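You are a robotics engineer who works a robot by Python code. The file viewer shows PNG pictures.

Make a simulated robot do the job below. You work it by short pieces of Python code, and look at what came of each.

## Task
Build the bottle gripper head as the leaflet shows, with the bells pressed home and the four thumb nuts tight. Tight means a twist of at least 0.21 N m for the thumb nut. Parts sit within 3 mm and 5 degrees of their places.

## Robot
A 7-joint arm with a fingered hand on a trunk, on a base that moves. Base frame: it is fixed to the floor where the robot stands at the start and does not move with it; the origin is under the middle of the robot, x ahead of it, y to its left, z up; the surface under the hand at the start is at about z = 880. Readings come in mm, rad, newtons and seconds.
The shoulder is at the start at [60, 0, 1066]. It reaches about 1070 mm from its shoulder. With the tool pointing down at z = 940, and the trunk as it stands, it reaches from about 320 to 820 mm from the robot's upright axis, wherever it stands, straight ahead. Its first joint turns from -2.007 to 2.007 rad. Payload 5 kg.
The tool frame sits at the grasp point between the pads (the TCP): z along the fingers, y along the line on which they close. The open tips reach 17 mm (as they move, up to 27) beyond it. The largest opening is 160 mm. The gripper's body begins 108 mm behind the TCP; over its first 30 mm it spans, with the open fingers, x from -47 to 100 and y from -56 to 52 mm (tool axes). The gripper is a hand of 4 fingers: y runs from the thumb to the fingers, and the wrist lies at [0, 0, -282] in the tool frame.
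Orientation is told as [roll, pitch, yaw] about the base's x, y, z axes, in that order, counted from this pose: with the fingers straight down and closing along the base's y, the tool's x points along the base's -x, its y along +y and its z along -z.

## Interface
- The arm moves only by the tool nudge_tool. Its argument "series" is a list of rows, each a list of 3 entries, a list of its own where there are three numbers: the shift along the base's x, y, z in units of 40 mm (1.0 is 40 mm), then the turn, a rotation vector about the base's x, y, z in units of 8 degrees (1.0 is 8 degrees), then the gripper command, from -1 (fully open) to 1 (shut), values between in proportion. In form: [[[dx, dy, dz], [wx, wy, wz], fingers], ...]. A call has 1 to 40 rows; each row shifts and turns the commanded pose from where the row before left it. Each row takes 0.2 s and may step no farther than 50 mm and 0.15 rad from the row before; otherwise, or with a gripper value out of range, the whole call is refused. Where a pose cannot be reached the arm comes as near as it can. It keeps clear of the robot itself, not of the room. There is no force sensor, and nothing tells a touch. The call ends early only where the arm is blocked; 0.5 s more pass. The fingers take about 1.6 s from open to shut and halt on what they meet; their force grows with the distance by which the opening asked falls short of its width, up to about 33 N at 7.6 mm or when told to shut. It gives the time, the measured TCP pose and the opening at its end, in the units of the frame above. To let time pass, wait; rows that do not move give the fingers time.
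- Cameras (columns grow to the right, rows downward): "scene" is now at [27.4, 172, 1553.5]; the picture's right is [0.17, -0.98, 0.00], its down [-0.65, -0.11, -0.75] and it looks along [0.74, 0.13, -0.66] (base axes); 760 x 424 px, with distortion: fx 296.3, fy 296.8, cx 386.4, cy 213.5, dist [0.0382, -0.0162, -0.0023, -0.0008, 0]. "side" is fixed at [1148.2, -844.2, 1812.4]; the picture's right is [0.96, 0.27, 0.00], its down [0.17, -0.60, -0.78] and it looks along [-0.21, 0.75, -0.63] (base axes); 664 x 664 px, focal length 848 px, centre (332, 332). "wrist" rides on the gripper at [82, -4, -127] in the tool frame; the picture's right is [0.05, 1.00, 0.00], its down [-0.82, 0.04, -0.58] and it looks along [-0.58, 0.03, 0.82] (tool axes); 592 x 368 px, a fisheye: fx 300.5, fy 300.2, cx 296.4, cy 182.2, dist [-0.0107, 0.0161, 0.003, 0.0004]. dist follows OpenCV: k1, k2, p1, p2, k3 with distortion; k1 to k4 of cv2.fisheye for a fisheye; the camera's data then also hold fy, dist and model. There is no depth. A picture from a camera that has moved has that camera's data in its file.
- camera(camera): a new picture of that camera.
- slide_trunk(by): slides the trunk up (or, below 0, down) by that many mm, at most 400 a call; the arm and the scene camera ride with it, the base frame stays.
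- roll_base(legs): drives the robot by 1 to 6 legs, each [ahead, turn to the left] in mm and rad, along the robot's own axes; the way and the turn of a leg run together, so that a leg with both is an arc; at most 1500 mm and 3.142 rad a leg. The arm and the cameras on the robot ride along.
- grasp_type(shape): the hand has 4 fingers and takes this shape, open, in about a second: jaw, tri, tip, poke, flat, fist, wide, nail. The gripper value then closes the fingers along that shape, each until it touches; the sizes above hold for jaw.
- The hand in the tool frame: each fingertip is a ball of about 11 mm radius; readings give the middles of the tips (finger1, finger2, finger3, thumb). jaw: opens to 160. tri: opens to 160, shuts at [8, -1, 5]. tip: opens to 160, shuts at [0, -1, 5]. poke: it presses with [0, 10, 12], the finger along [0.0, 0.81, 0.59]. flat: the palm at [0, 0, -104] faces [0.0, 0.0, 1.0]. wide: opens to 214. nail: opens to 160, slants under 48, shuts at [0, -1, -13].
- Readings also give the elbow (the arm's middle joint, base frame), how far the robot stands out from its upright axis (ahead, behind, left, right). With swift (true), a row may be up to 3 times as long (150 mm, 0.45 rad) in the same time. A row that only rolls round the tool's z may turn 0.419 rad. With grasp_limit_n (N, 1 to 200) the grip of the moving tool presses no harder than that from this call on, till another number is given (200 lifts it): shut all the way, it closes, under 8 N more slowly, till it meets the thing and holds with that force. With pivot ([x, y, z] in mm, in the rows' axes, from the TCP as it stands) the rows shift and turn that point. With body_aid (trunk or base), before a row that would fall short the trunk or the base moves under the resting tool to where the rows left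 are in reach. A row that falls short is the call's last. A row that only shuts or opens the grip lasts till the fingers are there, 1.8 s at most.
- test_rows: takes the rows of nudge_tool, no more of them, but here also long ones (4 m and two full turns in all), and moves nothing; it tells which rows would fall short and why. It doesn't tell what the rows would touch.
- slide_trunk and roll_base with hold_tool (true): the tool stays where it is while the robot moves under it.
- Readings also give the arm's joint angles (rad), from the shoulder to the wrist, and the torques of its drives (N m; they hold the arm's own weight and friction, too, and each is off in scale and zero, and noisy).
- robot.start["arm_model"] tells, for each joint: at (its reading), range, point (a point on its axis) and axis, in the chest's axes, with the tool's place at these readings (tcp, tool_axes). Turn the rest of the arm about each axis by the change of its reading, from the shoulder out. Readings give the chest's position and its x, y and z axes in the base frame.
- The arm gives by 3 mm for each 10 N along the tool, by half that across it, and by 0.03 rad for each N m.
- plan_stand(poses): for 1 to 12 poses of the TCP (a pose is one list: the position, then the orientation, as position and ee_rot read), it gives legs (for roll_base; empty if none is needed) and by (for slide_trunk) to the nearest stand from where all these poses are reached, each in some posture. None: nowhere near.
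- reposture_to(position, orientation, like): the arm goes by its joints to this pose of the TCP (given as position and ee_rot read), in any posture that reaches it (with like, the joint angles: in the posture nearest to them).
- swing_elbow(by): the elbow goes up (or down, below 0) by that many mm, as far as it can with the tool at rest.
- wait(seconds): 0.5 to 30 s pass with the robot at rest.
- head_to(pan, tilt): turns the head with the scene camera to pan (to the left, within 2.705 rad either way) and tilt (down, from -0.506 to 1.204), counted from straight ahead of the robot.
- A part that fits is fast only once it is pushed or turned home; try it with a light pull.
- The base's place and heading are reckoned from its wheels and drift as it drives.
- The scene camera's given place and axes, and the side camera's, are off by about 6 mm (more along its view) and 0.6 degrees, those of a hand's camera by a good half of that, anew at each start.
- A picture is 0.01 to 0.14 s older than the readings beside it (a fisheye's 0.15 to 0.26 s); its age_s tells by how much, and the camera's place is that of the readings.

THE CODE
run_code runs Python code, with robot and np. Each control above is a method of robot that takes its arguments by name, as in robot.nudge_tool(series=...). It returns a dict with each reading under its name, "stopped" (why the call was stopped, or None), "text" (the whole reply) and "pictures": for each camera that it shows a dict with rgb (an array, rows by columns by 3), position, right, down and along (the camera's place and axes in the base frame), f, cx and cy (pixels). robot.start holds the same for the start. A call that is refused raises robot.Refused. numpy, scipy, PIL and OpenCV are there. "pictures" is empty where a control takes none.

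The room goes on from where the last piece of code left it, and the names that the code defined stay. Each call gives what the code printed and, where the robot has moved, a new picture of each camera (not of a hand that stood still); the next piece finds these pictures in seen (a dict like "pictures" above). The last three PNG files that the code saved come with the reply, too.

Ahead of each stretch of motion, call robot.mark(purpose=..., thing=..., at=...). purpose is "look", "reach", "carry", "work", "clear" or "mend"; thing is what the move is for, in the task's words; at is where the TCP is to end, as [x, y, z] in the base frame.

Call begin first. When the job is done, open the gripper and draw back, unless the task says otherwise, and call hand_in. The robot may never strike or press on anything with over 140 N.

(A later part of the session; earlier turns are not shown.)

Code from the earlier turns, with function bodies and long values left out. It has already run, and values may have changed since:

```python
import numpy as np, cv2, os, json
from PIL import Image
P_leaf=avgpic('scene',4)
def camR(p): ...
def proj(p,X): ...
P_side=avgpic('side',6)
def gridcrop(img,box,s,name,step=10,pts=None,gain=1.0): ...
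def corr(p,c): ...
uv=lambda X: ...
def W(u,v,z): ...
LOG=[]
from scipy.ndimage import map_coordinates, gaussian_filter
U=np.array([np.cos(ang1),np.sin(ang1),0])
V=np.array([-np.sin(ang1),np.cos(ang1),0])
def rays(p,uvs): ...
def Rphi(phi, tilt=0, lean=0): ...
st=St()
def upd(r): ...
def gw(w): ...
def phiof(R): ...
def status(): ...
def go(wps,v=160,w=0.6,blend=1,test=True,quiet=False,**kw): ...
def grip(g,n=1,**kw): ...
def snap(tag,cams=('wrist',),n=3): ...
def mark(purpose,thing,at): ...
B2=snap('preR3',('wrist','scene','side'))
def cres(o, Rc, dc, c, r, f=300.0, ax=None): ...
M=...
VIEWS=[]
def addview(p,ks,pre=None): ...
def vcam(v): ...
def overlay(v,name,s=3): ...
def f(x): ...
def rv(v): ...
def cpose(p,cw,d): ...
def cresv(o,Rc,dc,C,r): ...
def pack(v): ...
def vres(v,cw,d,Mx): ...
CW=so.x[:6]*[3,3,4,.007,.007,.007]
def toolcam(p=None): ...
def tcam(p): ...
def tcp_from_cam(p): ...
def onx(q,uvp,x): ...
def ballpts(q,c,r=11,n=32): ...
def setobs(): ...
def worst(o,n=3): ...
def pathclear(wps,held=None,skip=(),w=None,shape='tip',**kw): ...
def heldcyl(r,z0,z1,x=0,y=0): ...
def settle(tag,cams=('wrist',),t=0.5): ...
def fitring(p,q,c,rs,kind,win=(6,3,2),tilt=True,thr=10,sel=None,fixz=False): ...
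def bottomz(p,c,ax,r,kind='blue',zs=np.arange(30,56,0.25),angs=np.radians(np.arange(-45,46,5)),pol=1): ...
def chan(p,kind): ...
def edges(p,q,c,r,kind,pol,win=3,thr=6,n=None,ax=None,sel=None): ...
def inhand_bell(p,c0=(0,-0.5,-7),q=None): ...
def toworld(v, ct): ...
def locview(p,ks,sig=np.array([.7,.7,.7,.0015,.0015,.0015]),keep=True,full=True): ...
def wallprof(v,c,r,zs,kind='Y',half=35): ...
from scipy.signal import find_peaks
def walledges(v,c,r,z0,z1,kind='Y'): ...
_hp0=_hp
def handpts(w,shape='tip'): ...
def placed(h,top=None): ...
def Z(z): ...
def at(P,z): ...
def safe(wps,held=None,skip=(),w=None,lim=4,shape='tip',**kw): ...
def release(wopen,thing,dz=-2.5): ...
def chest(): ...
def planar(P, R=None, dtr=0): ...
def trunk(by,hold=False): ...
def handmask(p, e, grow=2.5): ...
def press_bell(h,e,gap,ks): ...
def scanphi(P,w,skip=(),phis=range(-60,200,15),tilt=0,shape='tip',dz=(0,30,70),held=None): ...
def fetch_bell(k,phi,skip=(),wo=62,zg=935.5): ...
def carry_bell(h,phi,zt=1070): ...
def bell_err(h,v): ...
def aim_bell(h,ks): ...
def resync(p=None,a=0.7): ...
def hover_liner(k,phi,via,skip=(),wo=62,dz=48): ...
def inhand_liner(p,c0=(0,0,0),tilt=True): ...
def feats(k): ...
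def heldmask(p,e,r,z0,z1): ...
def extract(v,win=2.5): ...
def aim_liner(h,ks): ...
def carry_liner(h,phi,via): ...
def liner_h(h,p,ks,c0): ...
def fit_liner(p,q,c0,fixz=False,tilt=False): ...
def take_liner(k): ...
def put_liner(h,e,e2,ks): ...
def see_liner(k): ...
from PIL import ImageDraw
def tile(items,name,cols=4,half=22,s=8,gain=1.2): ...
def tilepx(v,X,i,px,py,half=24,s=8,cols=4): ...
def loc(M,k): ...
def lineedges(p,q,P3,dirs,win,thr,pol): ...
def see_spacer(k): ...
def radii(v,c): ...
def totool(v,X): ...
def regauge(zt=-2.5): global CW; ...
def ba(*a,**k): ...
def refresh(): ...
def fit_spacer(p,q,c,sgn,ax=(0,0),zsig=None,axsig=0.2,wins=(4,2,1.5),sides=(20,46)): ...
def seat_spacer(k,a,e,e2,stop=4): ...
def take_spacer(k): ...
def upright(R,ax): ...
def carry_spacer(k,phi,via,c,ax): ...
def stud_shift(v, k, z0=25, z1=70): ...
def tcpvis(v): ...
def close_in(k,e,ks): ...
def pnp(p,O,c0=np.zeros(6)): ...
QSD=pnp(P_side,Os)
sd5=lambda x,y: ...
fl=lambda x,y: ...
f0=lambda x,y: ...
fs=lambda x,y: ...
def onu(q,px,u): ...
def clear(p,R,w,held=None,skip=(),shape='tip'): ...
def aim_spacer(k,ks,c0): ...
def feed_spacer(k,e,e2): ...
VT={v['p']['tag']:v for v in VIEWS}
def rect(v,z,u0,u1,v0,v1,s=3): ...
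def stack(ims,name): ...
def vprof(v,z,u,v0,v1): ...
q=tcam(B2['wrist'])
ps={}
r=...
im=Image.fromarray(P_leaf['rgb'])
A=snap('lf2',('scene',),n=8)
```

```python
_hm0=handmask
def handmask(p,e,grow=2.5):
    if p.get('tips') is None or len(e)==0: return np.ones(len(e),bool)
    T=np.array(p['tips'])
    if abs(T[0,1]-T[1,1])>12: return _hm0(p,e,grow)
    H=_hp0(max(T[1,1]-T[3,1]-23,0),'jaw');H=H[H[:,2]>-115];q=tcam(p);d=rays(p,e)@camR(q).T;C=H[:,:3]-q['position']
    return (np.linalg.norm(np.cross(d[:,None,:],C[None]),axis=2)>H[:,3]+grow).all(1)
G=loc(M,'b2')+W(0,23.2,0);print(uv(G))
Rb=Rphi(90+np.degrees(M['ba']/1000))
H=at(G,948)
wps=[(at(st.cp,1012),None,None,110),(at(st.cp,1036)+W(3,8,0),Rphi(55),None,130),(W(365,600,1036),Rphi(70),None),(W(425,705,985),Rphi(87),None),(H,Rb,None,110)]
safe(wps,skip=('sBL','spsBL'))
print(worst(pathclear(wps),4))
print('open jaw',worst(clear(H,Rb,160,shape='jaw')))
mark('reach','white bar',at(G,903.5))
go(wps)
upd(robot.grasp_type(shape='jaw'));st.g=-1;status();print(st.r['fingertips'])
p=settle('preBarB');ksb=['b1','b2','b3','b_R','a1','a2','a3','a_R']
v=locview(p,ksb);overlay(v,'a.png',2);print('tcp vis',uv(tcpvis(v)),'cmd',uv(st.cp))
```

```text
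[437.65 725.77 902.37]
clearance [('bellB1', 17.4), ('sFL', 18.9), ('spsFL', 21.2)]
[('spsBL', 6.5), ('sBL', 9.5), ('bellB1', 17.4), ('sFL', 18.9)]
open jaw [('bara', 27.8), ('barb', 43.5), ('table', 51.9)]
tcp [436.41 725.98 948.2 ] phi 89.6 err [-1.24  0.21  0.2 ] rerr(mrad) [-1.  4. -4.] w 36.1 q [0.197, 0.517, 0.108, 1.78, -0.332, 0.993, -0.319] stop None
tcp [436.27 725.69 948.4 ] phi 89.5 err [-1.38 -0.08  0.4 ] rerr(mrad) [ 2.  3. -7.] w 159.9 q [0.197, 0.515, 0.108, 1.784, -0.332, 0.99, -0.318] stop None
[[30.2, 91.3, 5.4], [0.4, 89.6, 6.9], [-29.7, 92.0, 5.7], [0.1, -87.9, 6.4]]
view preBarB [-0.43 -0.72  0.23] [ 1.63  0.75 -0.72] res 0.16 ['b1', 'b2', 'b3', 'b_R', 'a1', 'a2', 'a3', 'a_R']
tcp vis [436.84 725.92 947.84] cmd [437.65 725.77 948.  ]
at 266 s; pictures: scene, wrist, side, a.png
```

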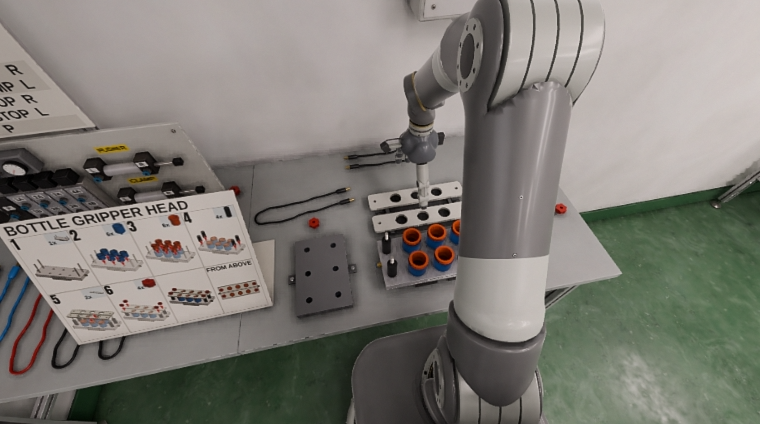

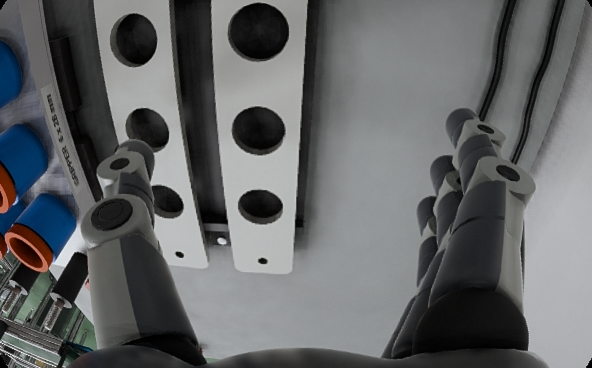

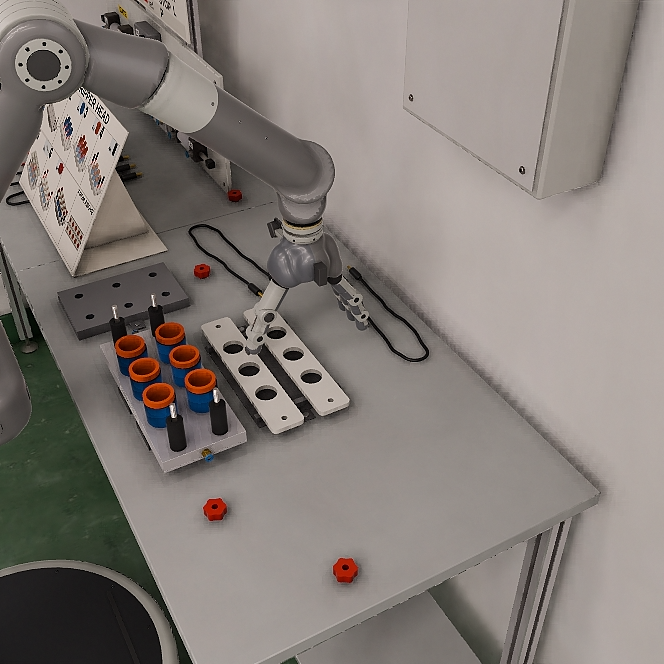

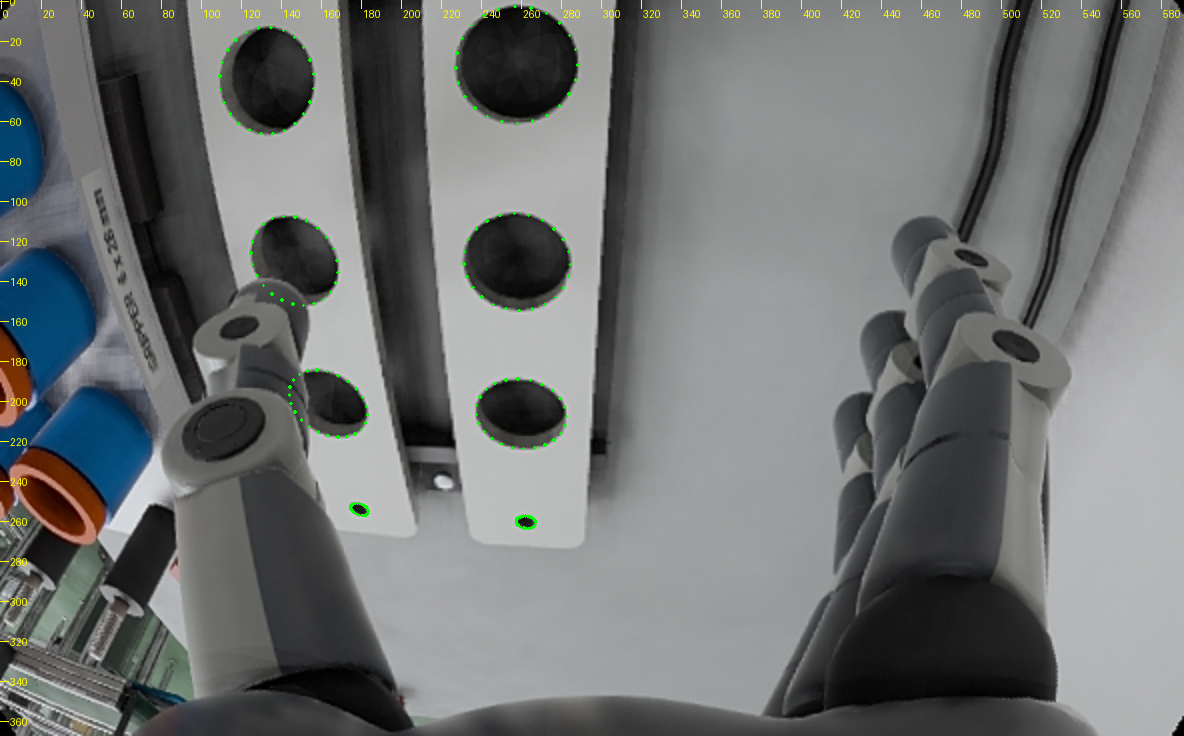

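```python
q=vcam(v)
for k in ['b2','b3','a1']:
    c=loc(M,k);vd=c-q['position'];vd[2]=0;vd/=np.linalg.norm(vd)
    zs=np.arange(-2,14,.5);I=[]
    for dz in zs:
        pts=np.array([c+17.47*(rv([0,0,t])@vd)-Z(dz) for t in np.linspace(-.5,.5,9)]);pp=proj(q,pts);I.append(map_coordinates(chan(p,'Y'),[pp[:,1],pp[:,0]],order=1).mean())
    print(k,dict(zip(zs,np.round(I))))
sd=snap('sideBar',('side',),n=5)
qs=dict(QSD);qs['rgb']=sd['rgb']
gridcrop(sd['rgb'],(230,370,370,450),9,'b.png',10,None,1.6)
gridcrop(p['rgb'],(170,180,330,290),8,'c.png',10,None,1.8)
```

```text
b2 {np.float64(-2.0): np.float32(170.0), np.float64(-1.5): np.float32(160.0), np.float64(-1.0): np.float32(145.0), np.float64(-0.5): np.float32(126.0), np.float64(0.0): np.float32(104.0), np.float64(0.5): np.float32(80.0), np.float64(1.0): np.float32(60.0), np.float64(1.5): np.float32(49.0), np.float64(2.0): np.float32(43.0), np.float64(2.5): np.float32(40.0), np.float64(3.0): np.float32(39.0), np.float64(3.5): np.float32(40.0), np.float64(4.0): np.float32(40.0), np.float64(4.5): np.float32(40.0), np.float64(5.0): np.float32(41.0), np.float64(5.5): np.float32(40.0), np.float64(6.0): np.float32(38.0), np.float64(6.5): np.float32(36.0), np.float64(7.0): np.float32(32.0), np.float64(7.5): np.float32(26.0), np.float64(8.0): np.float32(21.0), np.float64(8.5): np.float32(16.0), np.float64(9.0): np.float32(11.0), np.float64(9.5): np.float32(9.0), np.float64(10.0): np.float32(7.0), np.float64(10.5): np.float32(6.0), np.float64(11.0): np.float32(6.0), np.float64(11.5): np.float32(6.0), np.float64(12.0): np.float32(6.0), np.float64(12.5): np.float32(6.0), np.float64(13.0): np.float32(6.0), np.float64(13.5): np.float32(6.0)}
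b3 {np.float64(-2.0): np.float32(173.0), np.float64(-1.5): np.float32(168.0), np.float64(-1.0): np.float32(156.0), np.float64(-0.5): np.float32(134.0), np.float64(0.0): np.float32(110.0), np.float64(0.5): np.float32(85.0), np.float64(1.0): np.float32(63.0), np.float64(1.5): np.float32(51.0), np.float64(2.0): np.float32(47.0), np.float64(2.5): np.float32(45.0), np.float64(3.0): np.float32(44.0), np.float64(3.5): np.float32(45.0), np.float64(4.0): np.float32(45.0), np.float64(4.5): np.float32(44.0), np.float64(5.0): np.float32(44.0), np.float64(5.5): np.float32(44.0), np.float64(6.0): np.float32(43.0), np.float64(6.5): np.float32(41.0), np.float64(7.0): np.float32(36.0), np.float64(7.5): np.float32(29.0), np.float64(8.0): np.float32(21.0), np.float64(8.5): np.float32(14.0), np.float64(9.0): np.float32(10.0), np.float64(9.5): np.float32(6.0), np.float64(10.0): np.float32(5.0), np.float64(10.5): np.float32(5.0), np.float64(11.0): np.float32(5.0), np.float64(11.5): np.float32(5.0), np.float64(12.0): np.float32(5.0), np.float64(12.5): np.float32(5.0), np.float64(13.0): np.float32(5.0), np.float64(13.5): np.float32(5.0)}
a1 {np.float64(-2.0): np.float32(144.0), np.float64(-1.5): np.float32(142.0), np.float64(-1.0): np.float32(135.0), np.float64(-0.5): np.float32(122.0), np.float64(0.0): np.float32(102.0), np.float64(0.5): np.float32(84.0), np.float64(1.0): np.float32(71.0), np.float64(1.5): np.float32(63.0), np.float64(2.0): np.float32(60.0), np.float64(2.5): np.float32(59.0), np.float64(3.0): np.float32(58.0), np.float64(3.5): np.float32(57.0), np.float64(4.0): np.float32(56.0), np.float64(4.5): np.float32(54.0), np.float64(5.0): np.float32(53.0), np.float64(5.5): np.float32(51.0), np.float64(6.0): np.float32(50.0), np.float64(6.5): np.float32(48.0), np.float64(7.0): np.float32(44.0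), np.float64(7.5): np.float32(38.0), np.float64(8.0): np.float32(32.0), np.float64(8.5): np.float32(26.0), np.float64(9.0): np.float32(22.0), np.float64(9.5): np.float32(19.0), np.float64(10.0): np.float32(18.0), np.float64(10.5): np.float32(17.0), np.float64(11.0): np.float32(17.0), np.float64(11.5): np.float32(17.0), np.float64(12.0): np.float32(16.0), np.float64(12.5): np.float32(16.0), np.float64(13.0): np.float32(15.0), np.float64(13.5): np.float32(14.0)}
at 266 s; pictures: b.png, c.png
```

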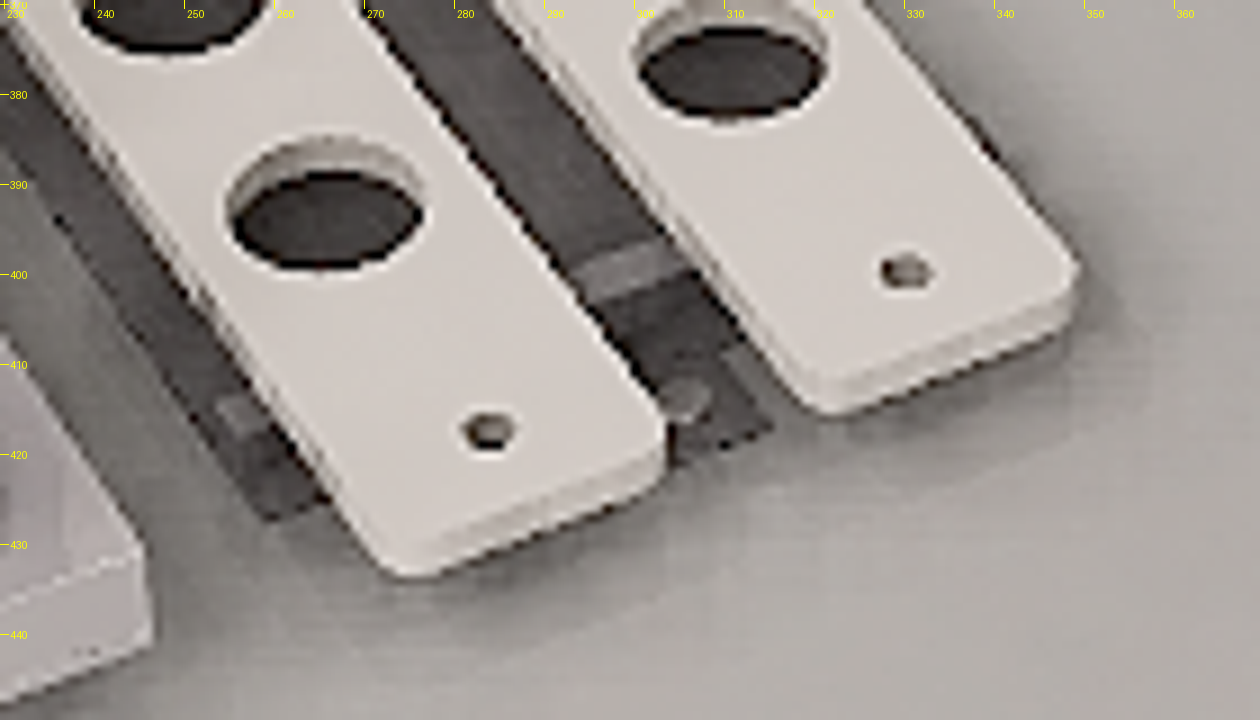

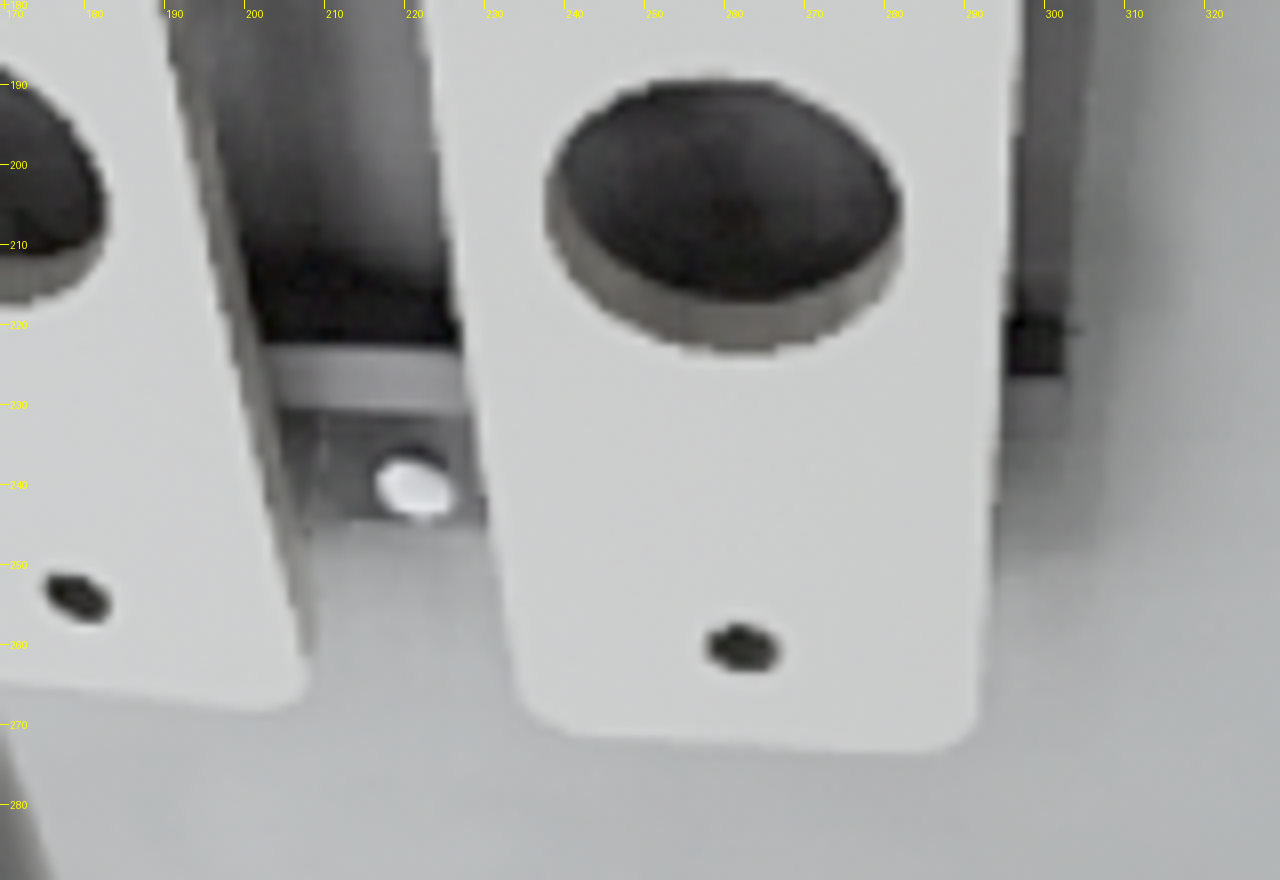

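```python
Gb=at(G+W(.4,0,0),903.6)
go([(at(Gb,930),None,gw(20),12.5),(at(Gb,918),None,None,35),(Gb,None,None,35)])
p=settle('atBarB');print(st.r['fingertips']);status()
v=locview(p,['b1','b3','b_R','a1','a_R'],keep=False,full=False);print('tcp vis',uv(tcpvis(v)))
print([uv(toworld(v,t)) for t in st.r['fingertips']])
overlay(v,'a.png',2)
```

```text
tcp [439.17 720.61 920.1 ] phi 89.4 err [ 1.12 -5.16 16.5 ] rerr(mrad) [-44.   1.  -9.] w 30.3 q [0.19, 0.581, 0.098, 1.765, -0.339, 0.988, -0.309] stop None
[[29.7, 15.1, 4.2], [-0.1, 14.6, 4.9], [-29.7, 16.1, 5.1], [0.5, -29.3, 2.0]]
tcp [438.39 723.41 917.4 ] phi 89.5 err [ 0.34 -2.36 13.8 ] rerr(mrad) [-32.   2.  -6.] w 30.3 q [0.188, 0.581, 0.098, 1.768, -0.333, 0.967, -0.304] stop None
view atBarB [-2.35  0.31 -0.84] [ 0.41 -1.89 -1.33] res 0.56 ['b3', 'a1']
tcp vis [438.09 721.04 918.27]
[array([408.53, 736.25, 913.56]), array([438.32, 735.47, 912.88]), array([467.93, 736.71, 912.64]), array([437.34, 691.7 , 917.25])]
at 270 s; pictures: scene, wrist, side, a.png
```

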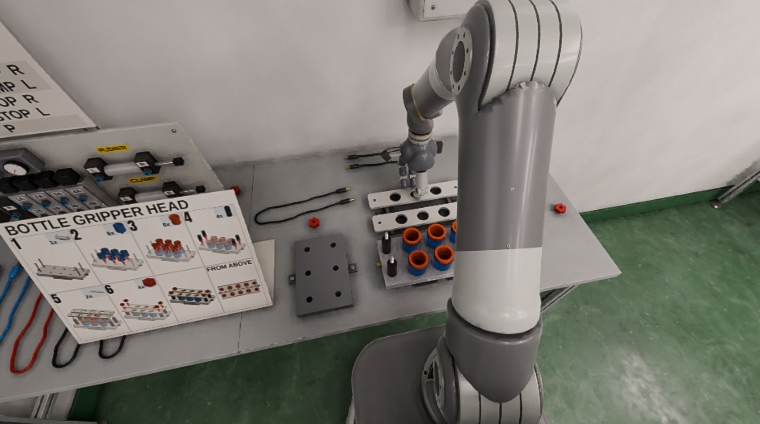

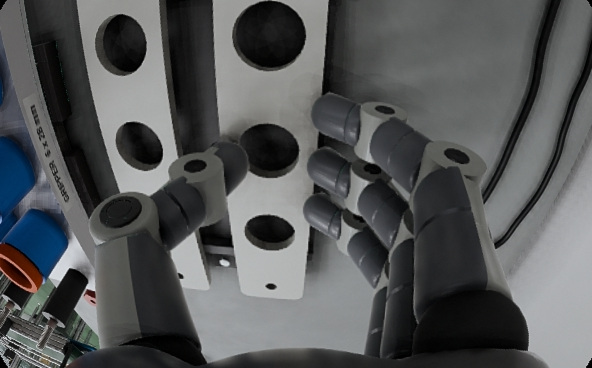

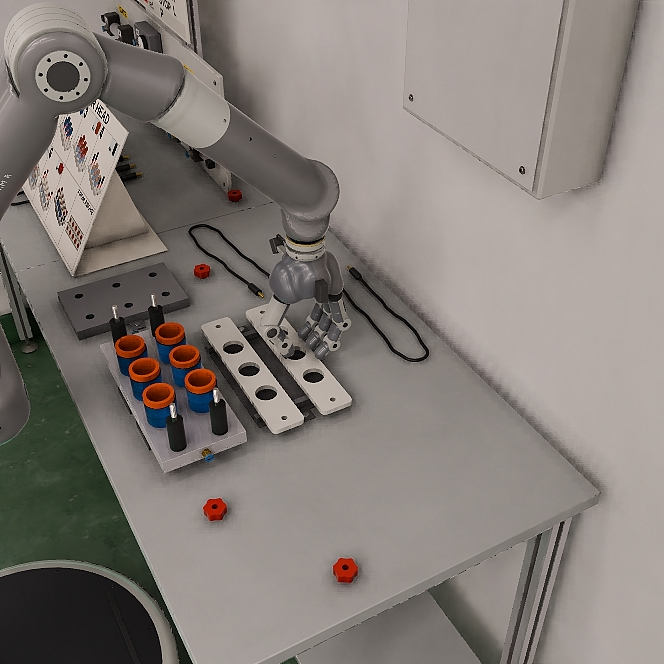

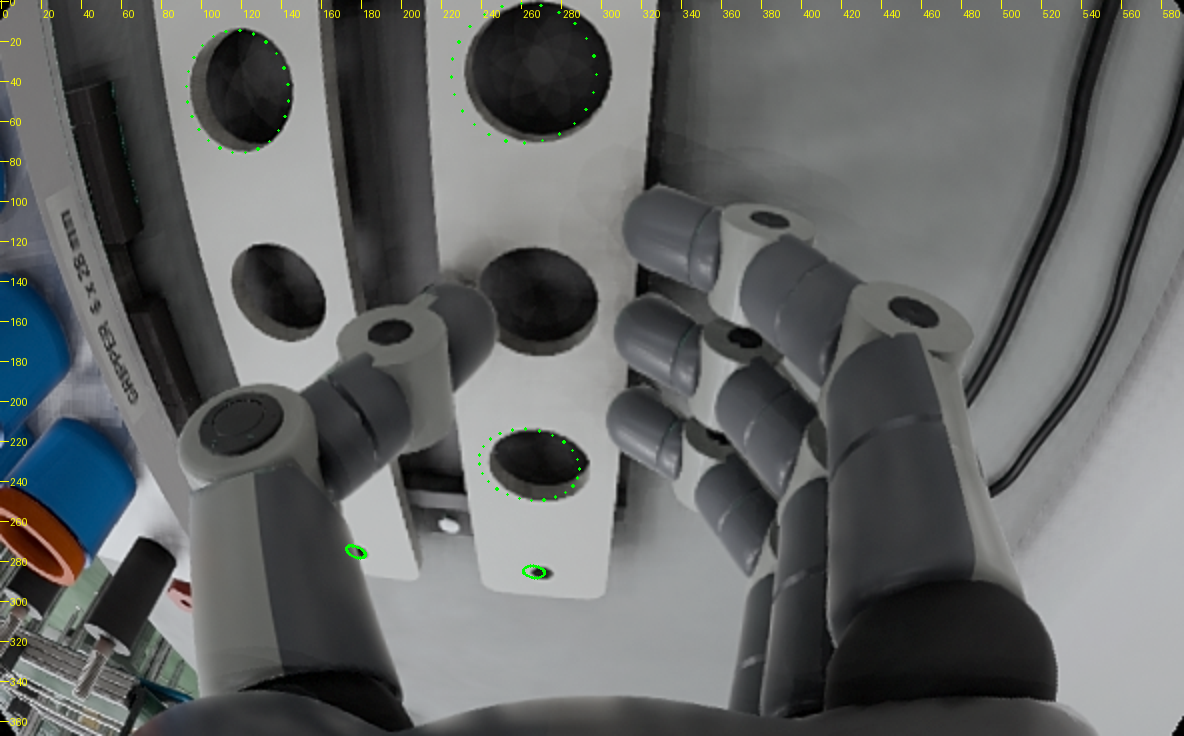

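```python
sd=snap('sideBar2',('side',),n=6)
gridcrop(sd['rgb'],(250,300,360,385),11,'b.png',10,None,1.4)
tq=tcam(p);T=np.array(st.r['fingertips'])
gridcrop(p['rgb'],(160,80,420,260),5,'c.png',10,proj(tq,np.vstack([ballpts(tq,t) for t in T])),1.6)
for k in ['b1','b2','b3','a1','a2']:
    c,ax,res,n=fitring(p,corr(p,CW),loc(M,k),[(17.47,1)],'Y',win=(9,5,2),tilt=False);print(k,uv(c),uv(c-loc(M,k)),res,n)
print(st.r['text'])
```

```text
b1 [373.34 708.98 902.12] [-0.3   6.21 -0.27] 0.10870239229670274 65
b2 [436.89 708.89 902.52] [-0.76  6.29  0.13] 0.11355495250485659 61
b3 [501.61 708.71 901.67] [-0.03  6.3  -0.72] 0.1315597071573819 66
a1 [373.32 626.59 900.85] [-0.05  3.91 -1.54] 0.081780897948594 74
a2 [437.27 626.27 900.77] [-0.11  3.74 -1.63] 0.1120664508334919 74
time_s: 269.7
position: [826.7, 179.1, 917.4]
ee_rot: [-0.032, 0.002, -0.821]
grip_width: 30.3
shape: jaw
fingertips: [[29.7, 15.1, 4.2], [-0.1, 14.6, 4.9], [-29.7, 16.1, 5.1], [0.5, -29.3, 2.0]]
joint angles: [0.188, 0.581, 0.098, 1.768, -0.333, 0.967, -0.304]
joint torques: [-1.25, -8.39, -0.53, -3.31, 0.4, -1.33, 0.09]
elbow: [599.1, -12.0, 1443.1]
trunk travel left (down, up): [-752.0, 238.0]
robot x, y, heading: [351.8, -188.2, 0.757]
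stands out: [669.0, 302.0, 345.0, 345.0]
chest position: [346.7, -188.2, 1142.8]
chest axes: [[0.7277, 0.6859, 0.0019], [-0.6859, 0.7277, -0.0001], [-0.0015, -0.0012, 1.0]]
head pan, tilt: [-0.202, 0.949]
at 270 s; pictures: b.png, c.png
```

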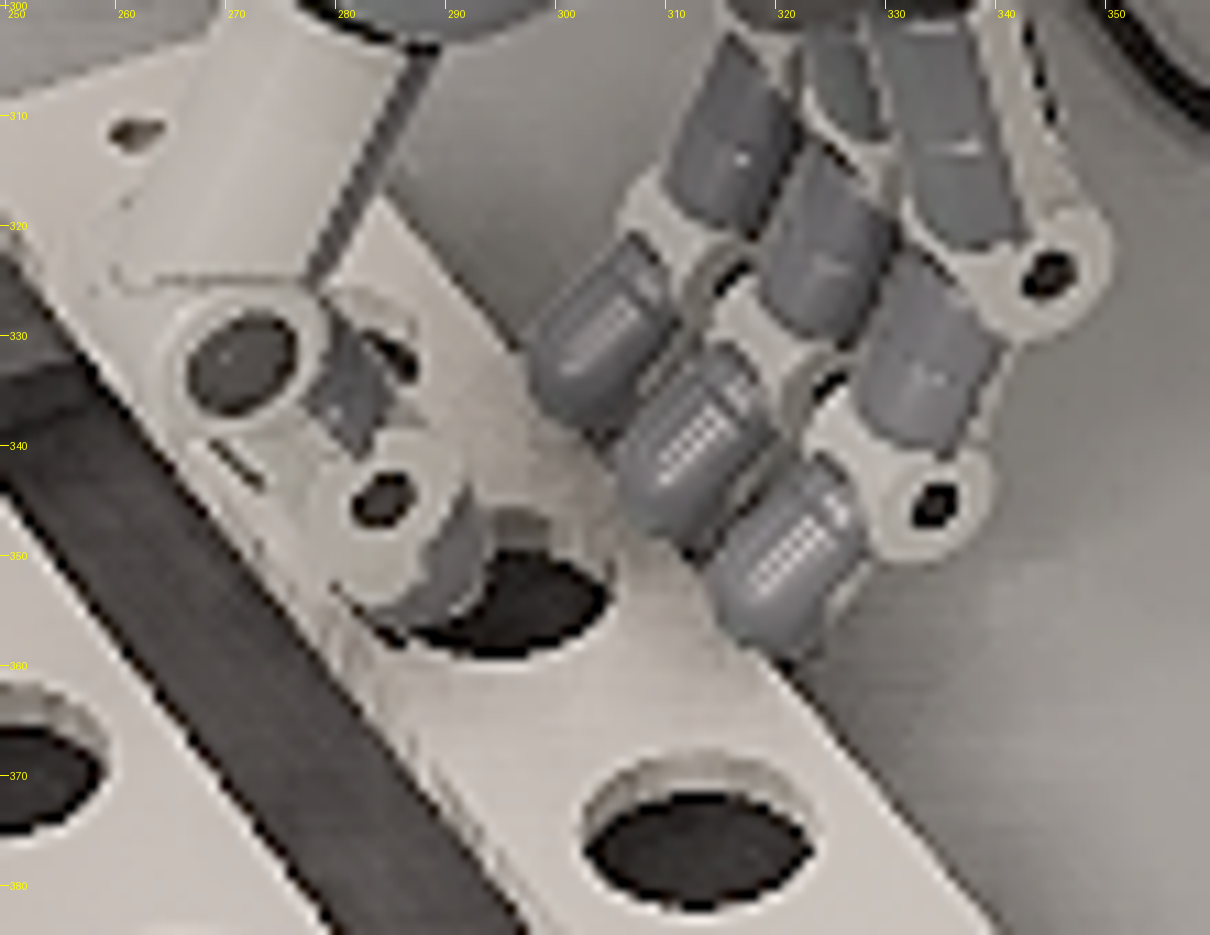

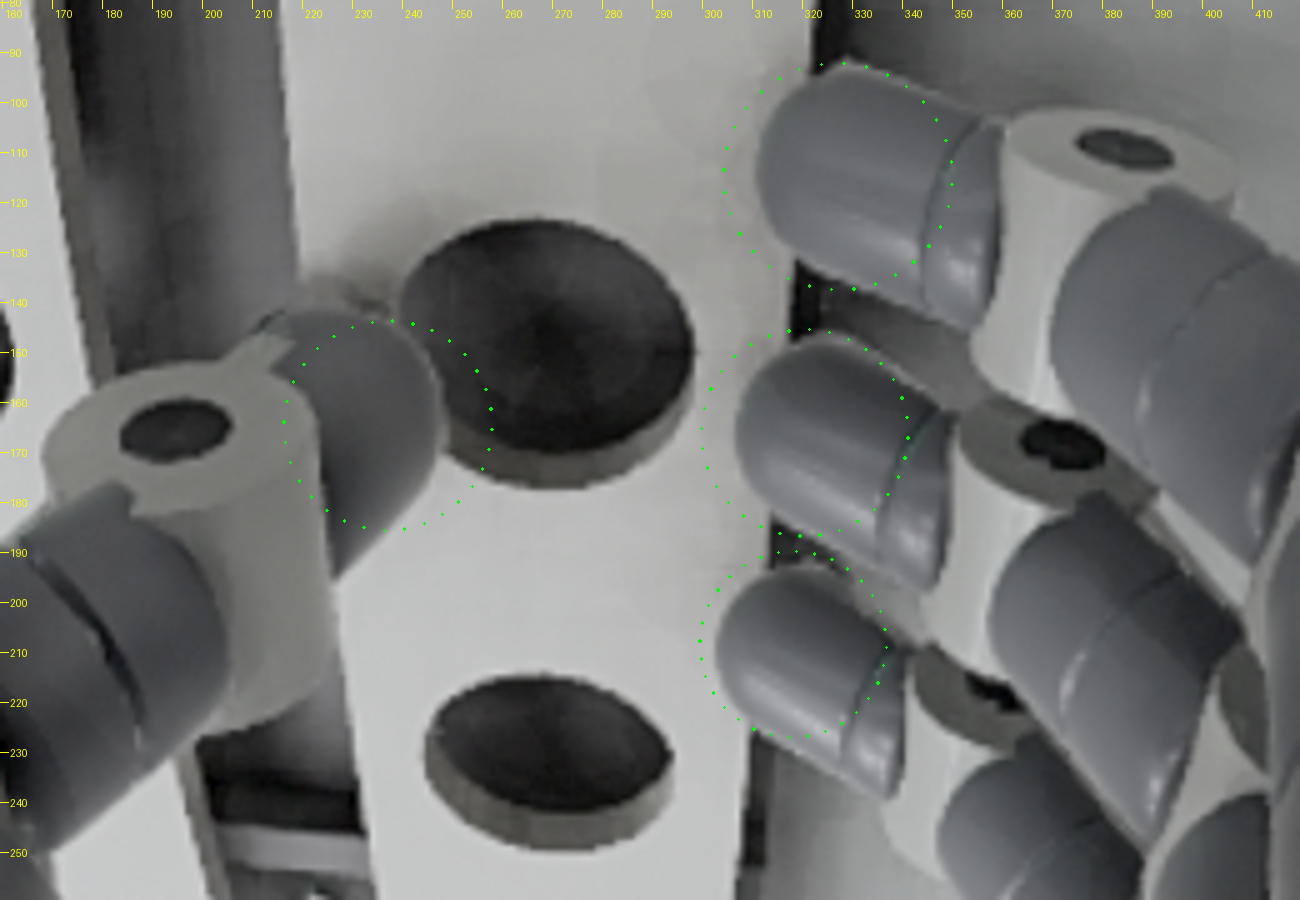

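```python
p=snap('atBarB2');tq=tcam(p);print(uv(tcp_from_cam(p)[0]),p['age_s'])
gridcrop(p['rgb'],(160,80,420,260),5,'c.png',10,proj(tq,np.vstack([ballpts(tq,t) for t in T])),1.6)
for k in ['b1','b2','b3','a1','a2']:
    c,ax,res,n=fitring(p,corr(p,CW),loc(M,k),[(17.47,1)],'Y',win=(9,5,2),tilt=False);print(k,uv(c),uv(c-loc(M,k)),res,n)
# earlier views of free fingertips against their reported balls
for tag,nm,box in (('preBarB','a.png',(70,90,540,290)),('lf','b.png',(160,110,420,260))):
    o=[x for x in LOG if x['cam']=='wrist' and x['tag'].startswith('preS' if tag=='lf' else tag)]
    if not o: print([x['tag'] for x in LOG][-30:]);continue
    o=o[-1];print(o['tag'],o['tips']);tq=tcam(o);gridcrop(o['rgb'],box,3 if nm=='a.png' else 5,nm,10,proj(tq,np.vstack([ballpts(tq,t) for t in o['tips']])),1.6)
```

```text
[438.28 723.67 917.35] 0.245
b1 [373.34 708.99 902.14] [-0.31  6.21 -0.26] 0.11385424617907819 65
b2 [436.92 708.89 902.47] [-0.72  6.3   0.08] 0.12854548372563565 61
b3 [501.63 708.71 901.65] [-0.01  6.3  -0.74] 0.13387322600979884 66
a1 [373.33 626.58 900.84] [-0.05  3.89 -1.55] 0.08652127461052936 74
a2 [437.29 626.25 900.73] [-0.09  3.72 -1.66] 0.10379998642368835 74
preBarB [[ 30.2  91.3   5.4]
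 [ -0.8  89.6   6.4]
 [-30.2  89.7   6.5]
 [ -0.5 -91.2   4.2]]
['x', 'pres2', 'grips2', 'hoverSsFR', 'feedsFR', 'relSsFR', 'pres3', 'grips3', 'hoverSsBR', 'hoverSsBR', 'feedsBR', 'relSsBR', 'pres1', 'grips1', 'hoverSsFL', 'hoverSsFL', 'feedsFL', 'relSsFL', 'pres4', 'grips4', 'hoverSsBL', 'hoverSsBL', 'feedsBL', 'relSsBL', 'lf2', 'preBarB', 'sideBar', 'atBarB', 'sideBar2', 'atBarB2']
at 270 s; pictures: c.png, a.png
```

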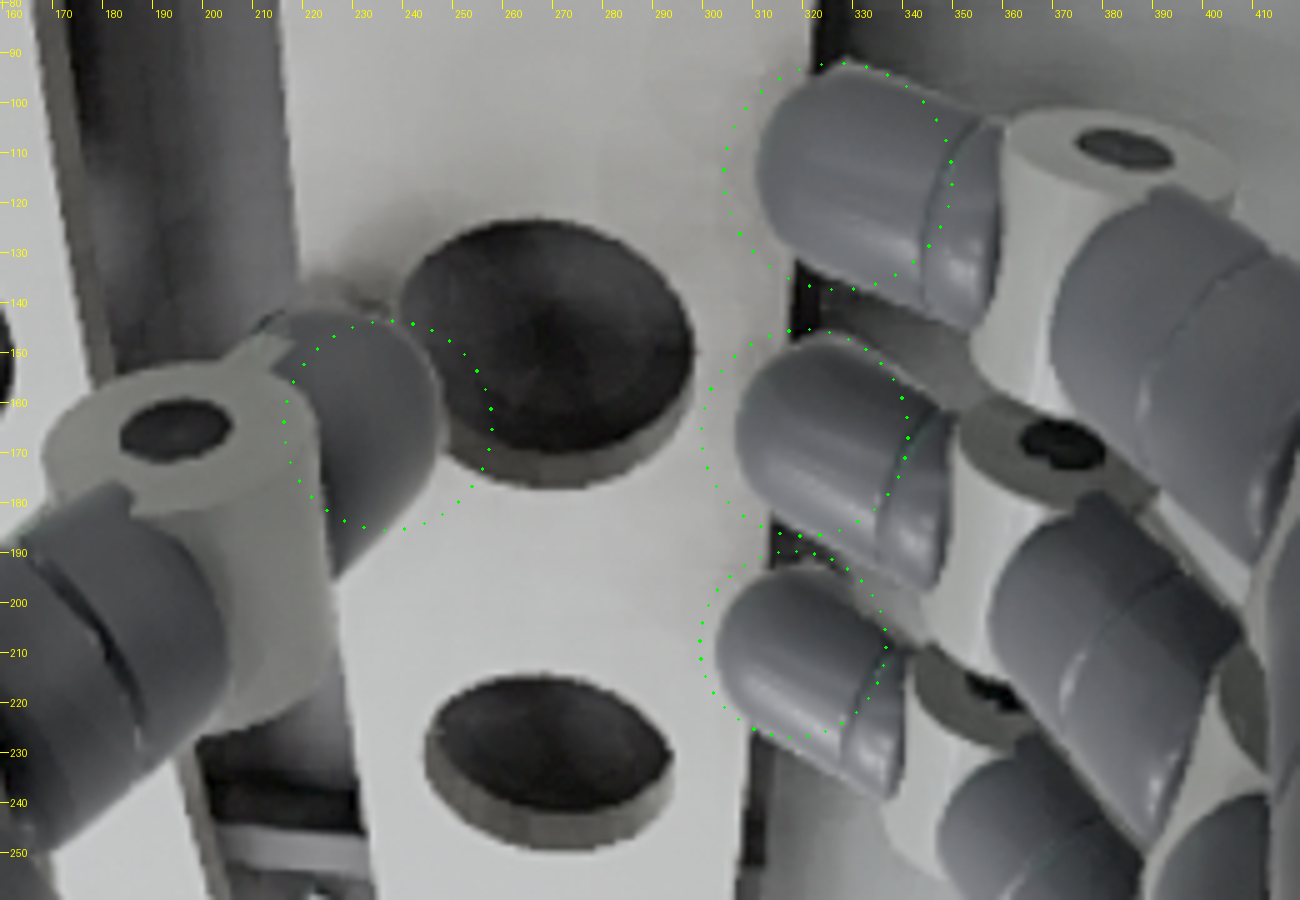

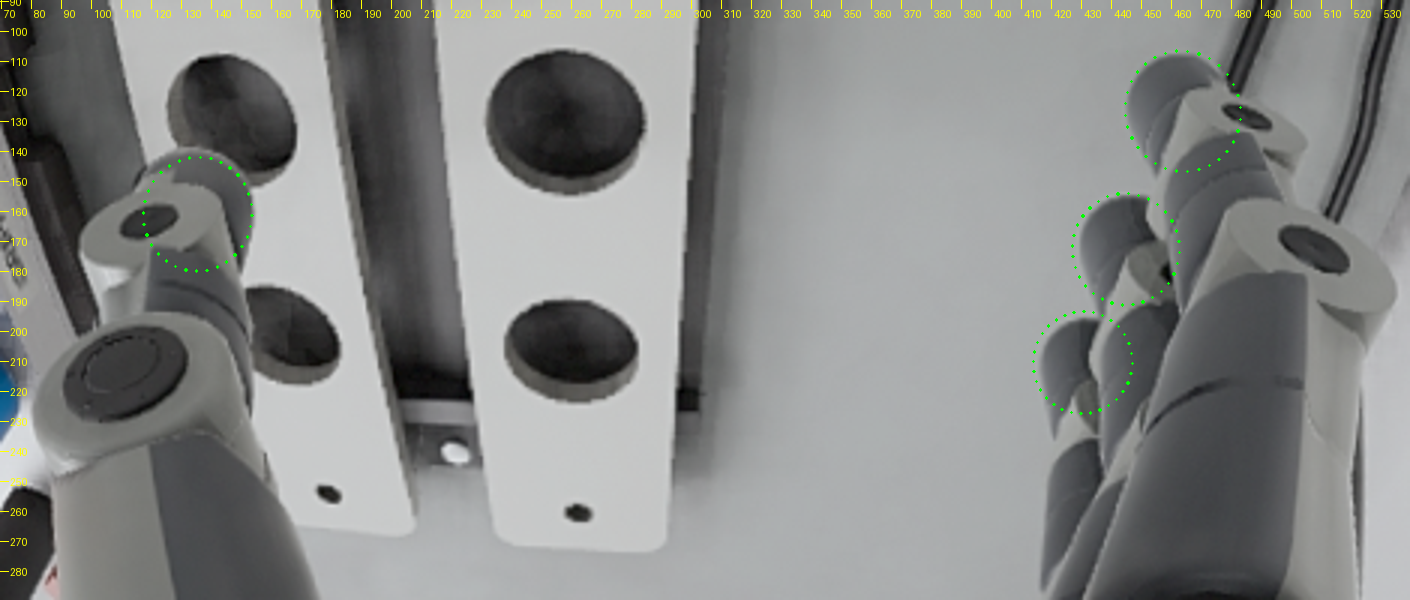

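```python
mark('mend','white bar',at(Gb,923)+W(0,2.4,0))
go([(at(Gb,923)+W(0,2.4,0),None,None,30)])
p=settle('atBarB3',t=.6);status();T=np.array(st.r['fingertips']);print(T);tq=tcam(p)
gridcrop(p['rgb'],(160,80,420,260),5,'c.png',10,proj(tq,np.vstack([ballpts(tq,t) for t in T])),1.6)
for k in ['b1','b2','b3','a1','a2']:
    c,ax,res,n=fitring(p,corr(p,CW),loc(M,k),[(17.47,1)],'Y',win=(9,5,2),tilt=False);print(k,uv(c),uv(c-loc(M,k)),res,n)
```

```text
tcp [438.21 727.44 924.9 ] phi 89.6 err [ 0.16 -0.73  1.9 ] rerr(mrad) [ 1.  4. -4.] w 24.1 q [0.195, 0.555, 0.103, 1.789, -0.319, 0.935, -0.3] stop None
tcp [438.28 727.37 924.8 ] phi 89.5 err [ 0.23 -0.8   1.8 ] rerr(mrad) [ 1.  3. -6.] w 20.4 q [0.195, 0.555, 0.103, 1.789, -0.319, 0.935, -0.3] stop None
[[ 30.   19.9   6.5]
 [  0.2  20.1   5.7]
 [-30.   19.6   5.9]
 [  0.  -23.3   4.1]]
b1 [373.2  709.65 902.81] [-0.44  6.88  0.42] 0.12597402974835933 65
b2 [436.79 710.11 902.77] [-0.85  7.52  0.38] 0.10430218670227985 57
b3 [501.14 710.3  902.16] [-0.5   7.89 -0.23] 0.11003942008638569 65
a1 [373.22 623.95 903.05] [-0.15  1.26  0.66] 0.09819022211825026 73
a2 [436.98 623.39 902.72] [-0.39  0.86  0.33] 0.08756806914781966 73
at 272 s; pictures: scene, wrist, side, c.png
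```

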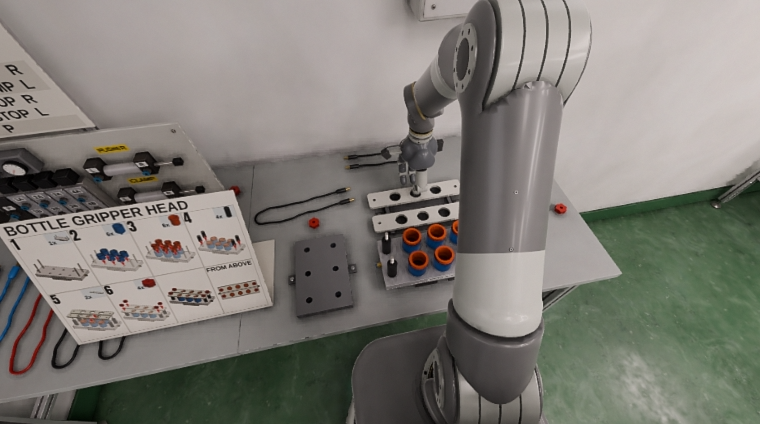

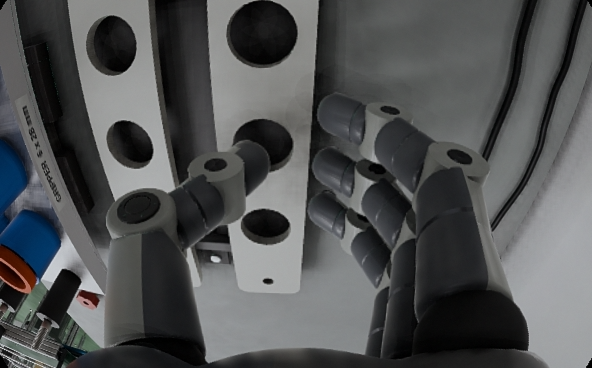

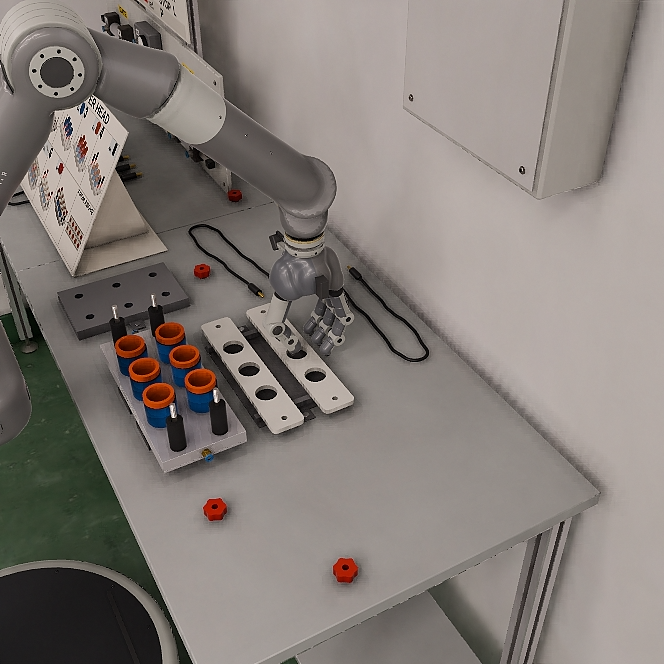

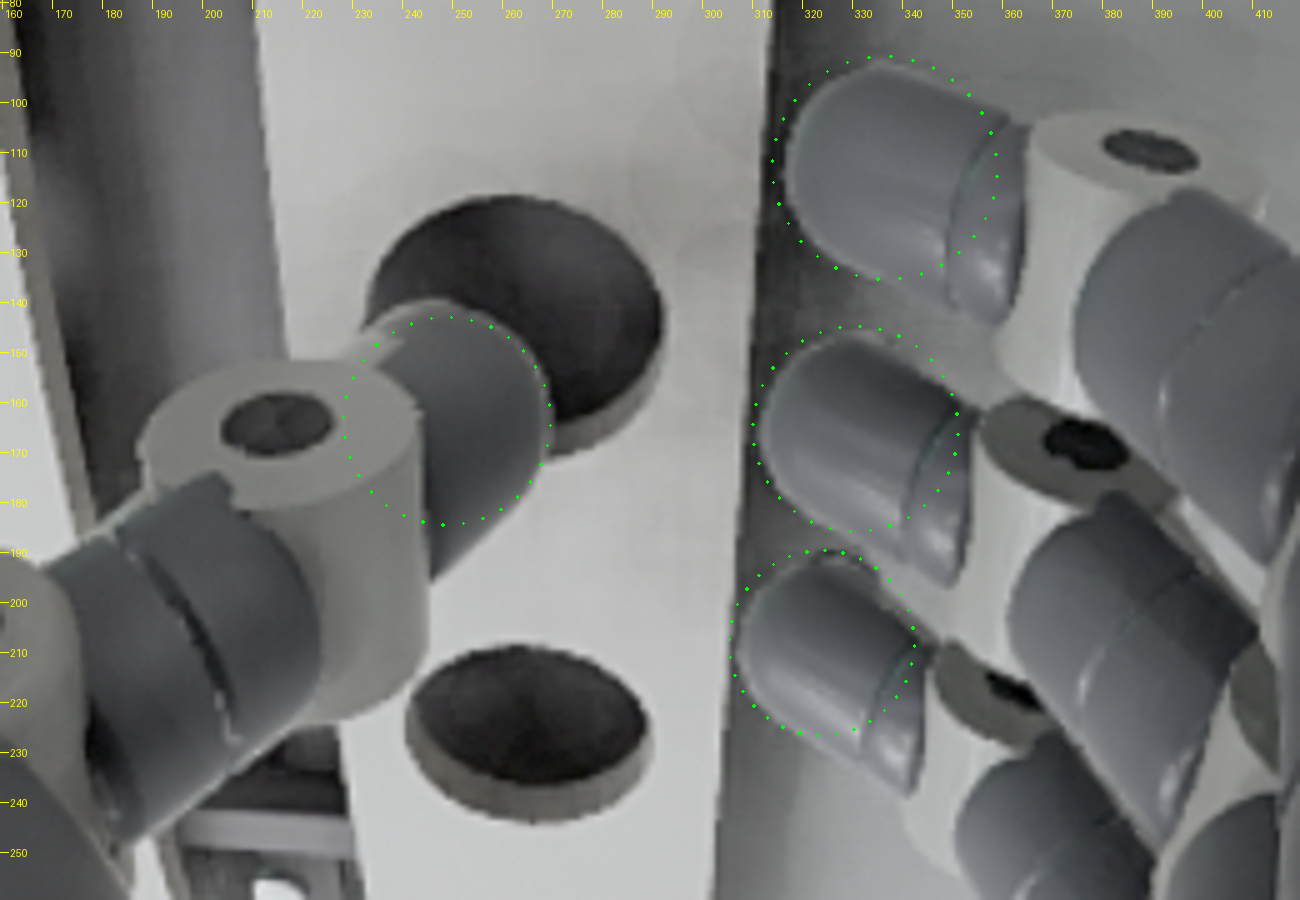

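```python
M['bv']+=6.5;M['ba']+=9.;VIEWS[:]=[x for x in VIEWS]
for x in VIEWS: x['E']=[e for e in x['E'] if e[0][0]!='b'];x['ks']=[k for k in x['ks'] if k[0]!='b']
VIEWS[:]=[x for x in VIEWS if x['E']]
Gb=W(436.9,735.2,903.2);Rb=Rphi(90.4)
mark('reach','white bar',Gb)
go([(at(Gb,922),Rb,gw(16),9),(at(Gb,910),None,None,20)])
print(st.r['fingertips'])
if st.p[2]-st.cp[2]<3:
    go([(Gb,None,None,20)])
p=settle('atBarB4');status();T=np.array(st.r['fingertips']);print(T);tq=tcam(p)
gridcrop(p['rgb'],(160,80,420,260),5,'c.png',10,proj(tq,np.vstack([ballpts(tq,t) for t in T])),1.6)
for k in ['b1','b3','a1','a2']:
    c,ax,res,n=fitring(p,corr(p,CW),loc(M,k),[(17.47,1)],'Y',win=(9,5,2),tilt=False);print(k,uv(c),uv(c-loc(M,k)),res,n)
```

```text
tcp [435.81 734.94 911.5 ] phi 90.1 err [-1.09 -0.26  1.5 ] rerr(mrad) [-1.  2. -5.] w 15.6 q [0.19, 0.592, 0.103, 1.768, -0.319, 0.918, -0.297] stop None
[[30.1, 19.1, 6.5], [-0.8, 19.9, 5.6], [-30.3, 19.2, 6.0], [-0.3, -20.6, 3.7]]
tcp [436.04 734.31 903.7 ] phi 90.0 err [-0.86 -0.89  0.5 ] rerr(mrad) [-1.  3. -6.] w 15.6 q [0.188, 0.6, 0.103, 1.773, -0.316, 0.901, -0.29] stop None
tcp [435.97 734.38 903.7 ] phi 90.0 err [-0.93 -0.82  0.5 ] rerr(mrad) [ 1.  3. -6.] w 15.6 q [0.188, 0.6, 0.103, 1.773, -0.316, 0.901, -0.29] stop None
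[[ 30.1  19.1   6.5]
 [ -0.8  19.9   5.6]
 [-30.3  19.2   6. ]
 [ -0.3 -20.6   3.7]]
b1 [373.72 708.58 904.28] [ 0.08 -0.12  1.89] 0.12253579627155134 75
b3 [501.83 709.08 903.39] [ 0.19 -0.41  1.  ] 0.13235869108547907 68
a1 [373.75 622.77 904.01] [0.37 0.08 1.61] 0.08421188903409675 73
a2 [437.59 622.19 903.71] [ 0.21 -0.34  1.32] 0.10710173204929743 75
at 275 s; pictures: scene, wrist, side, c.png
```

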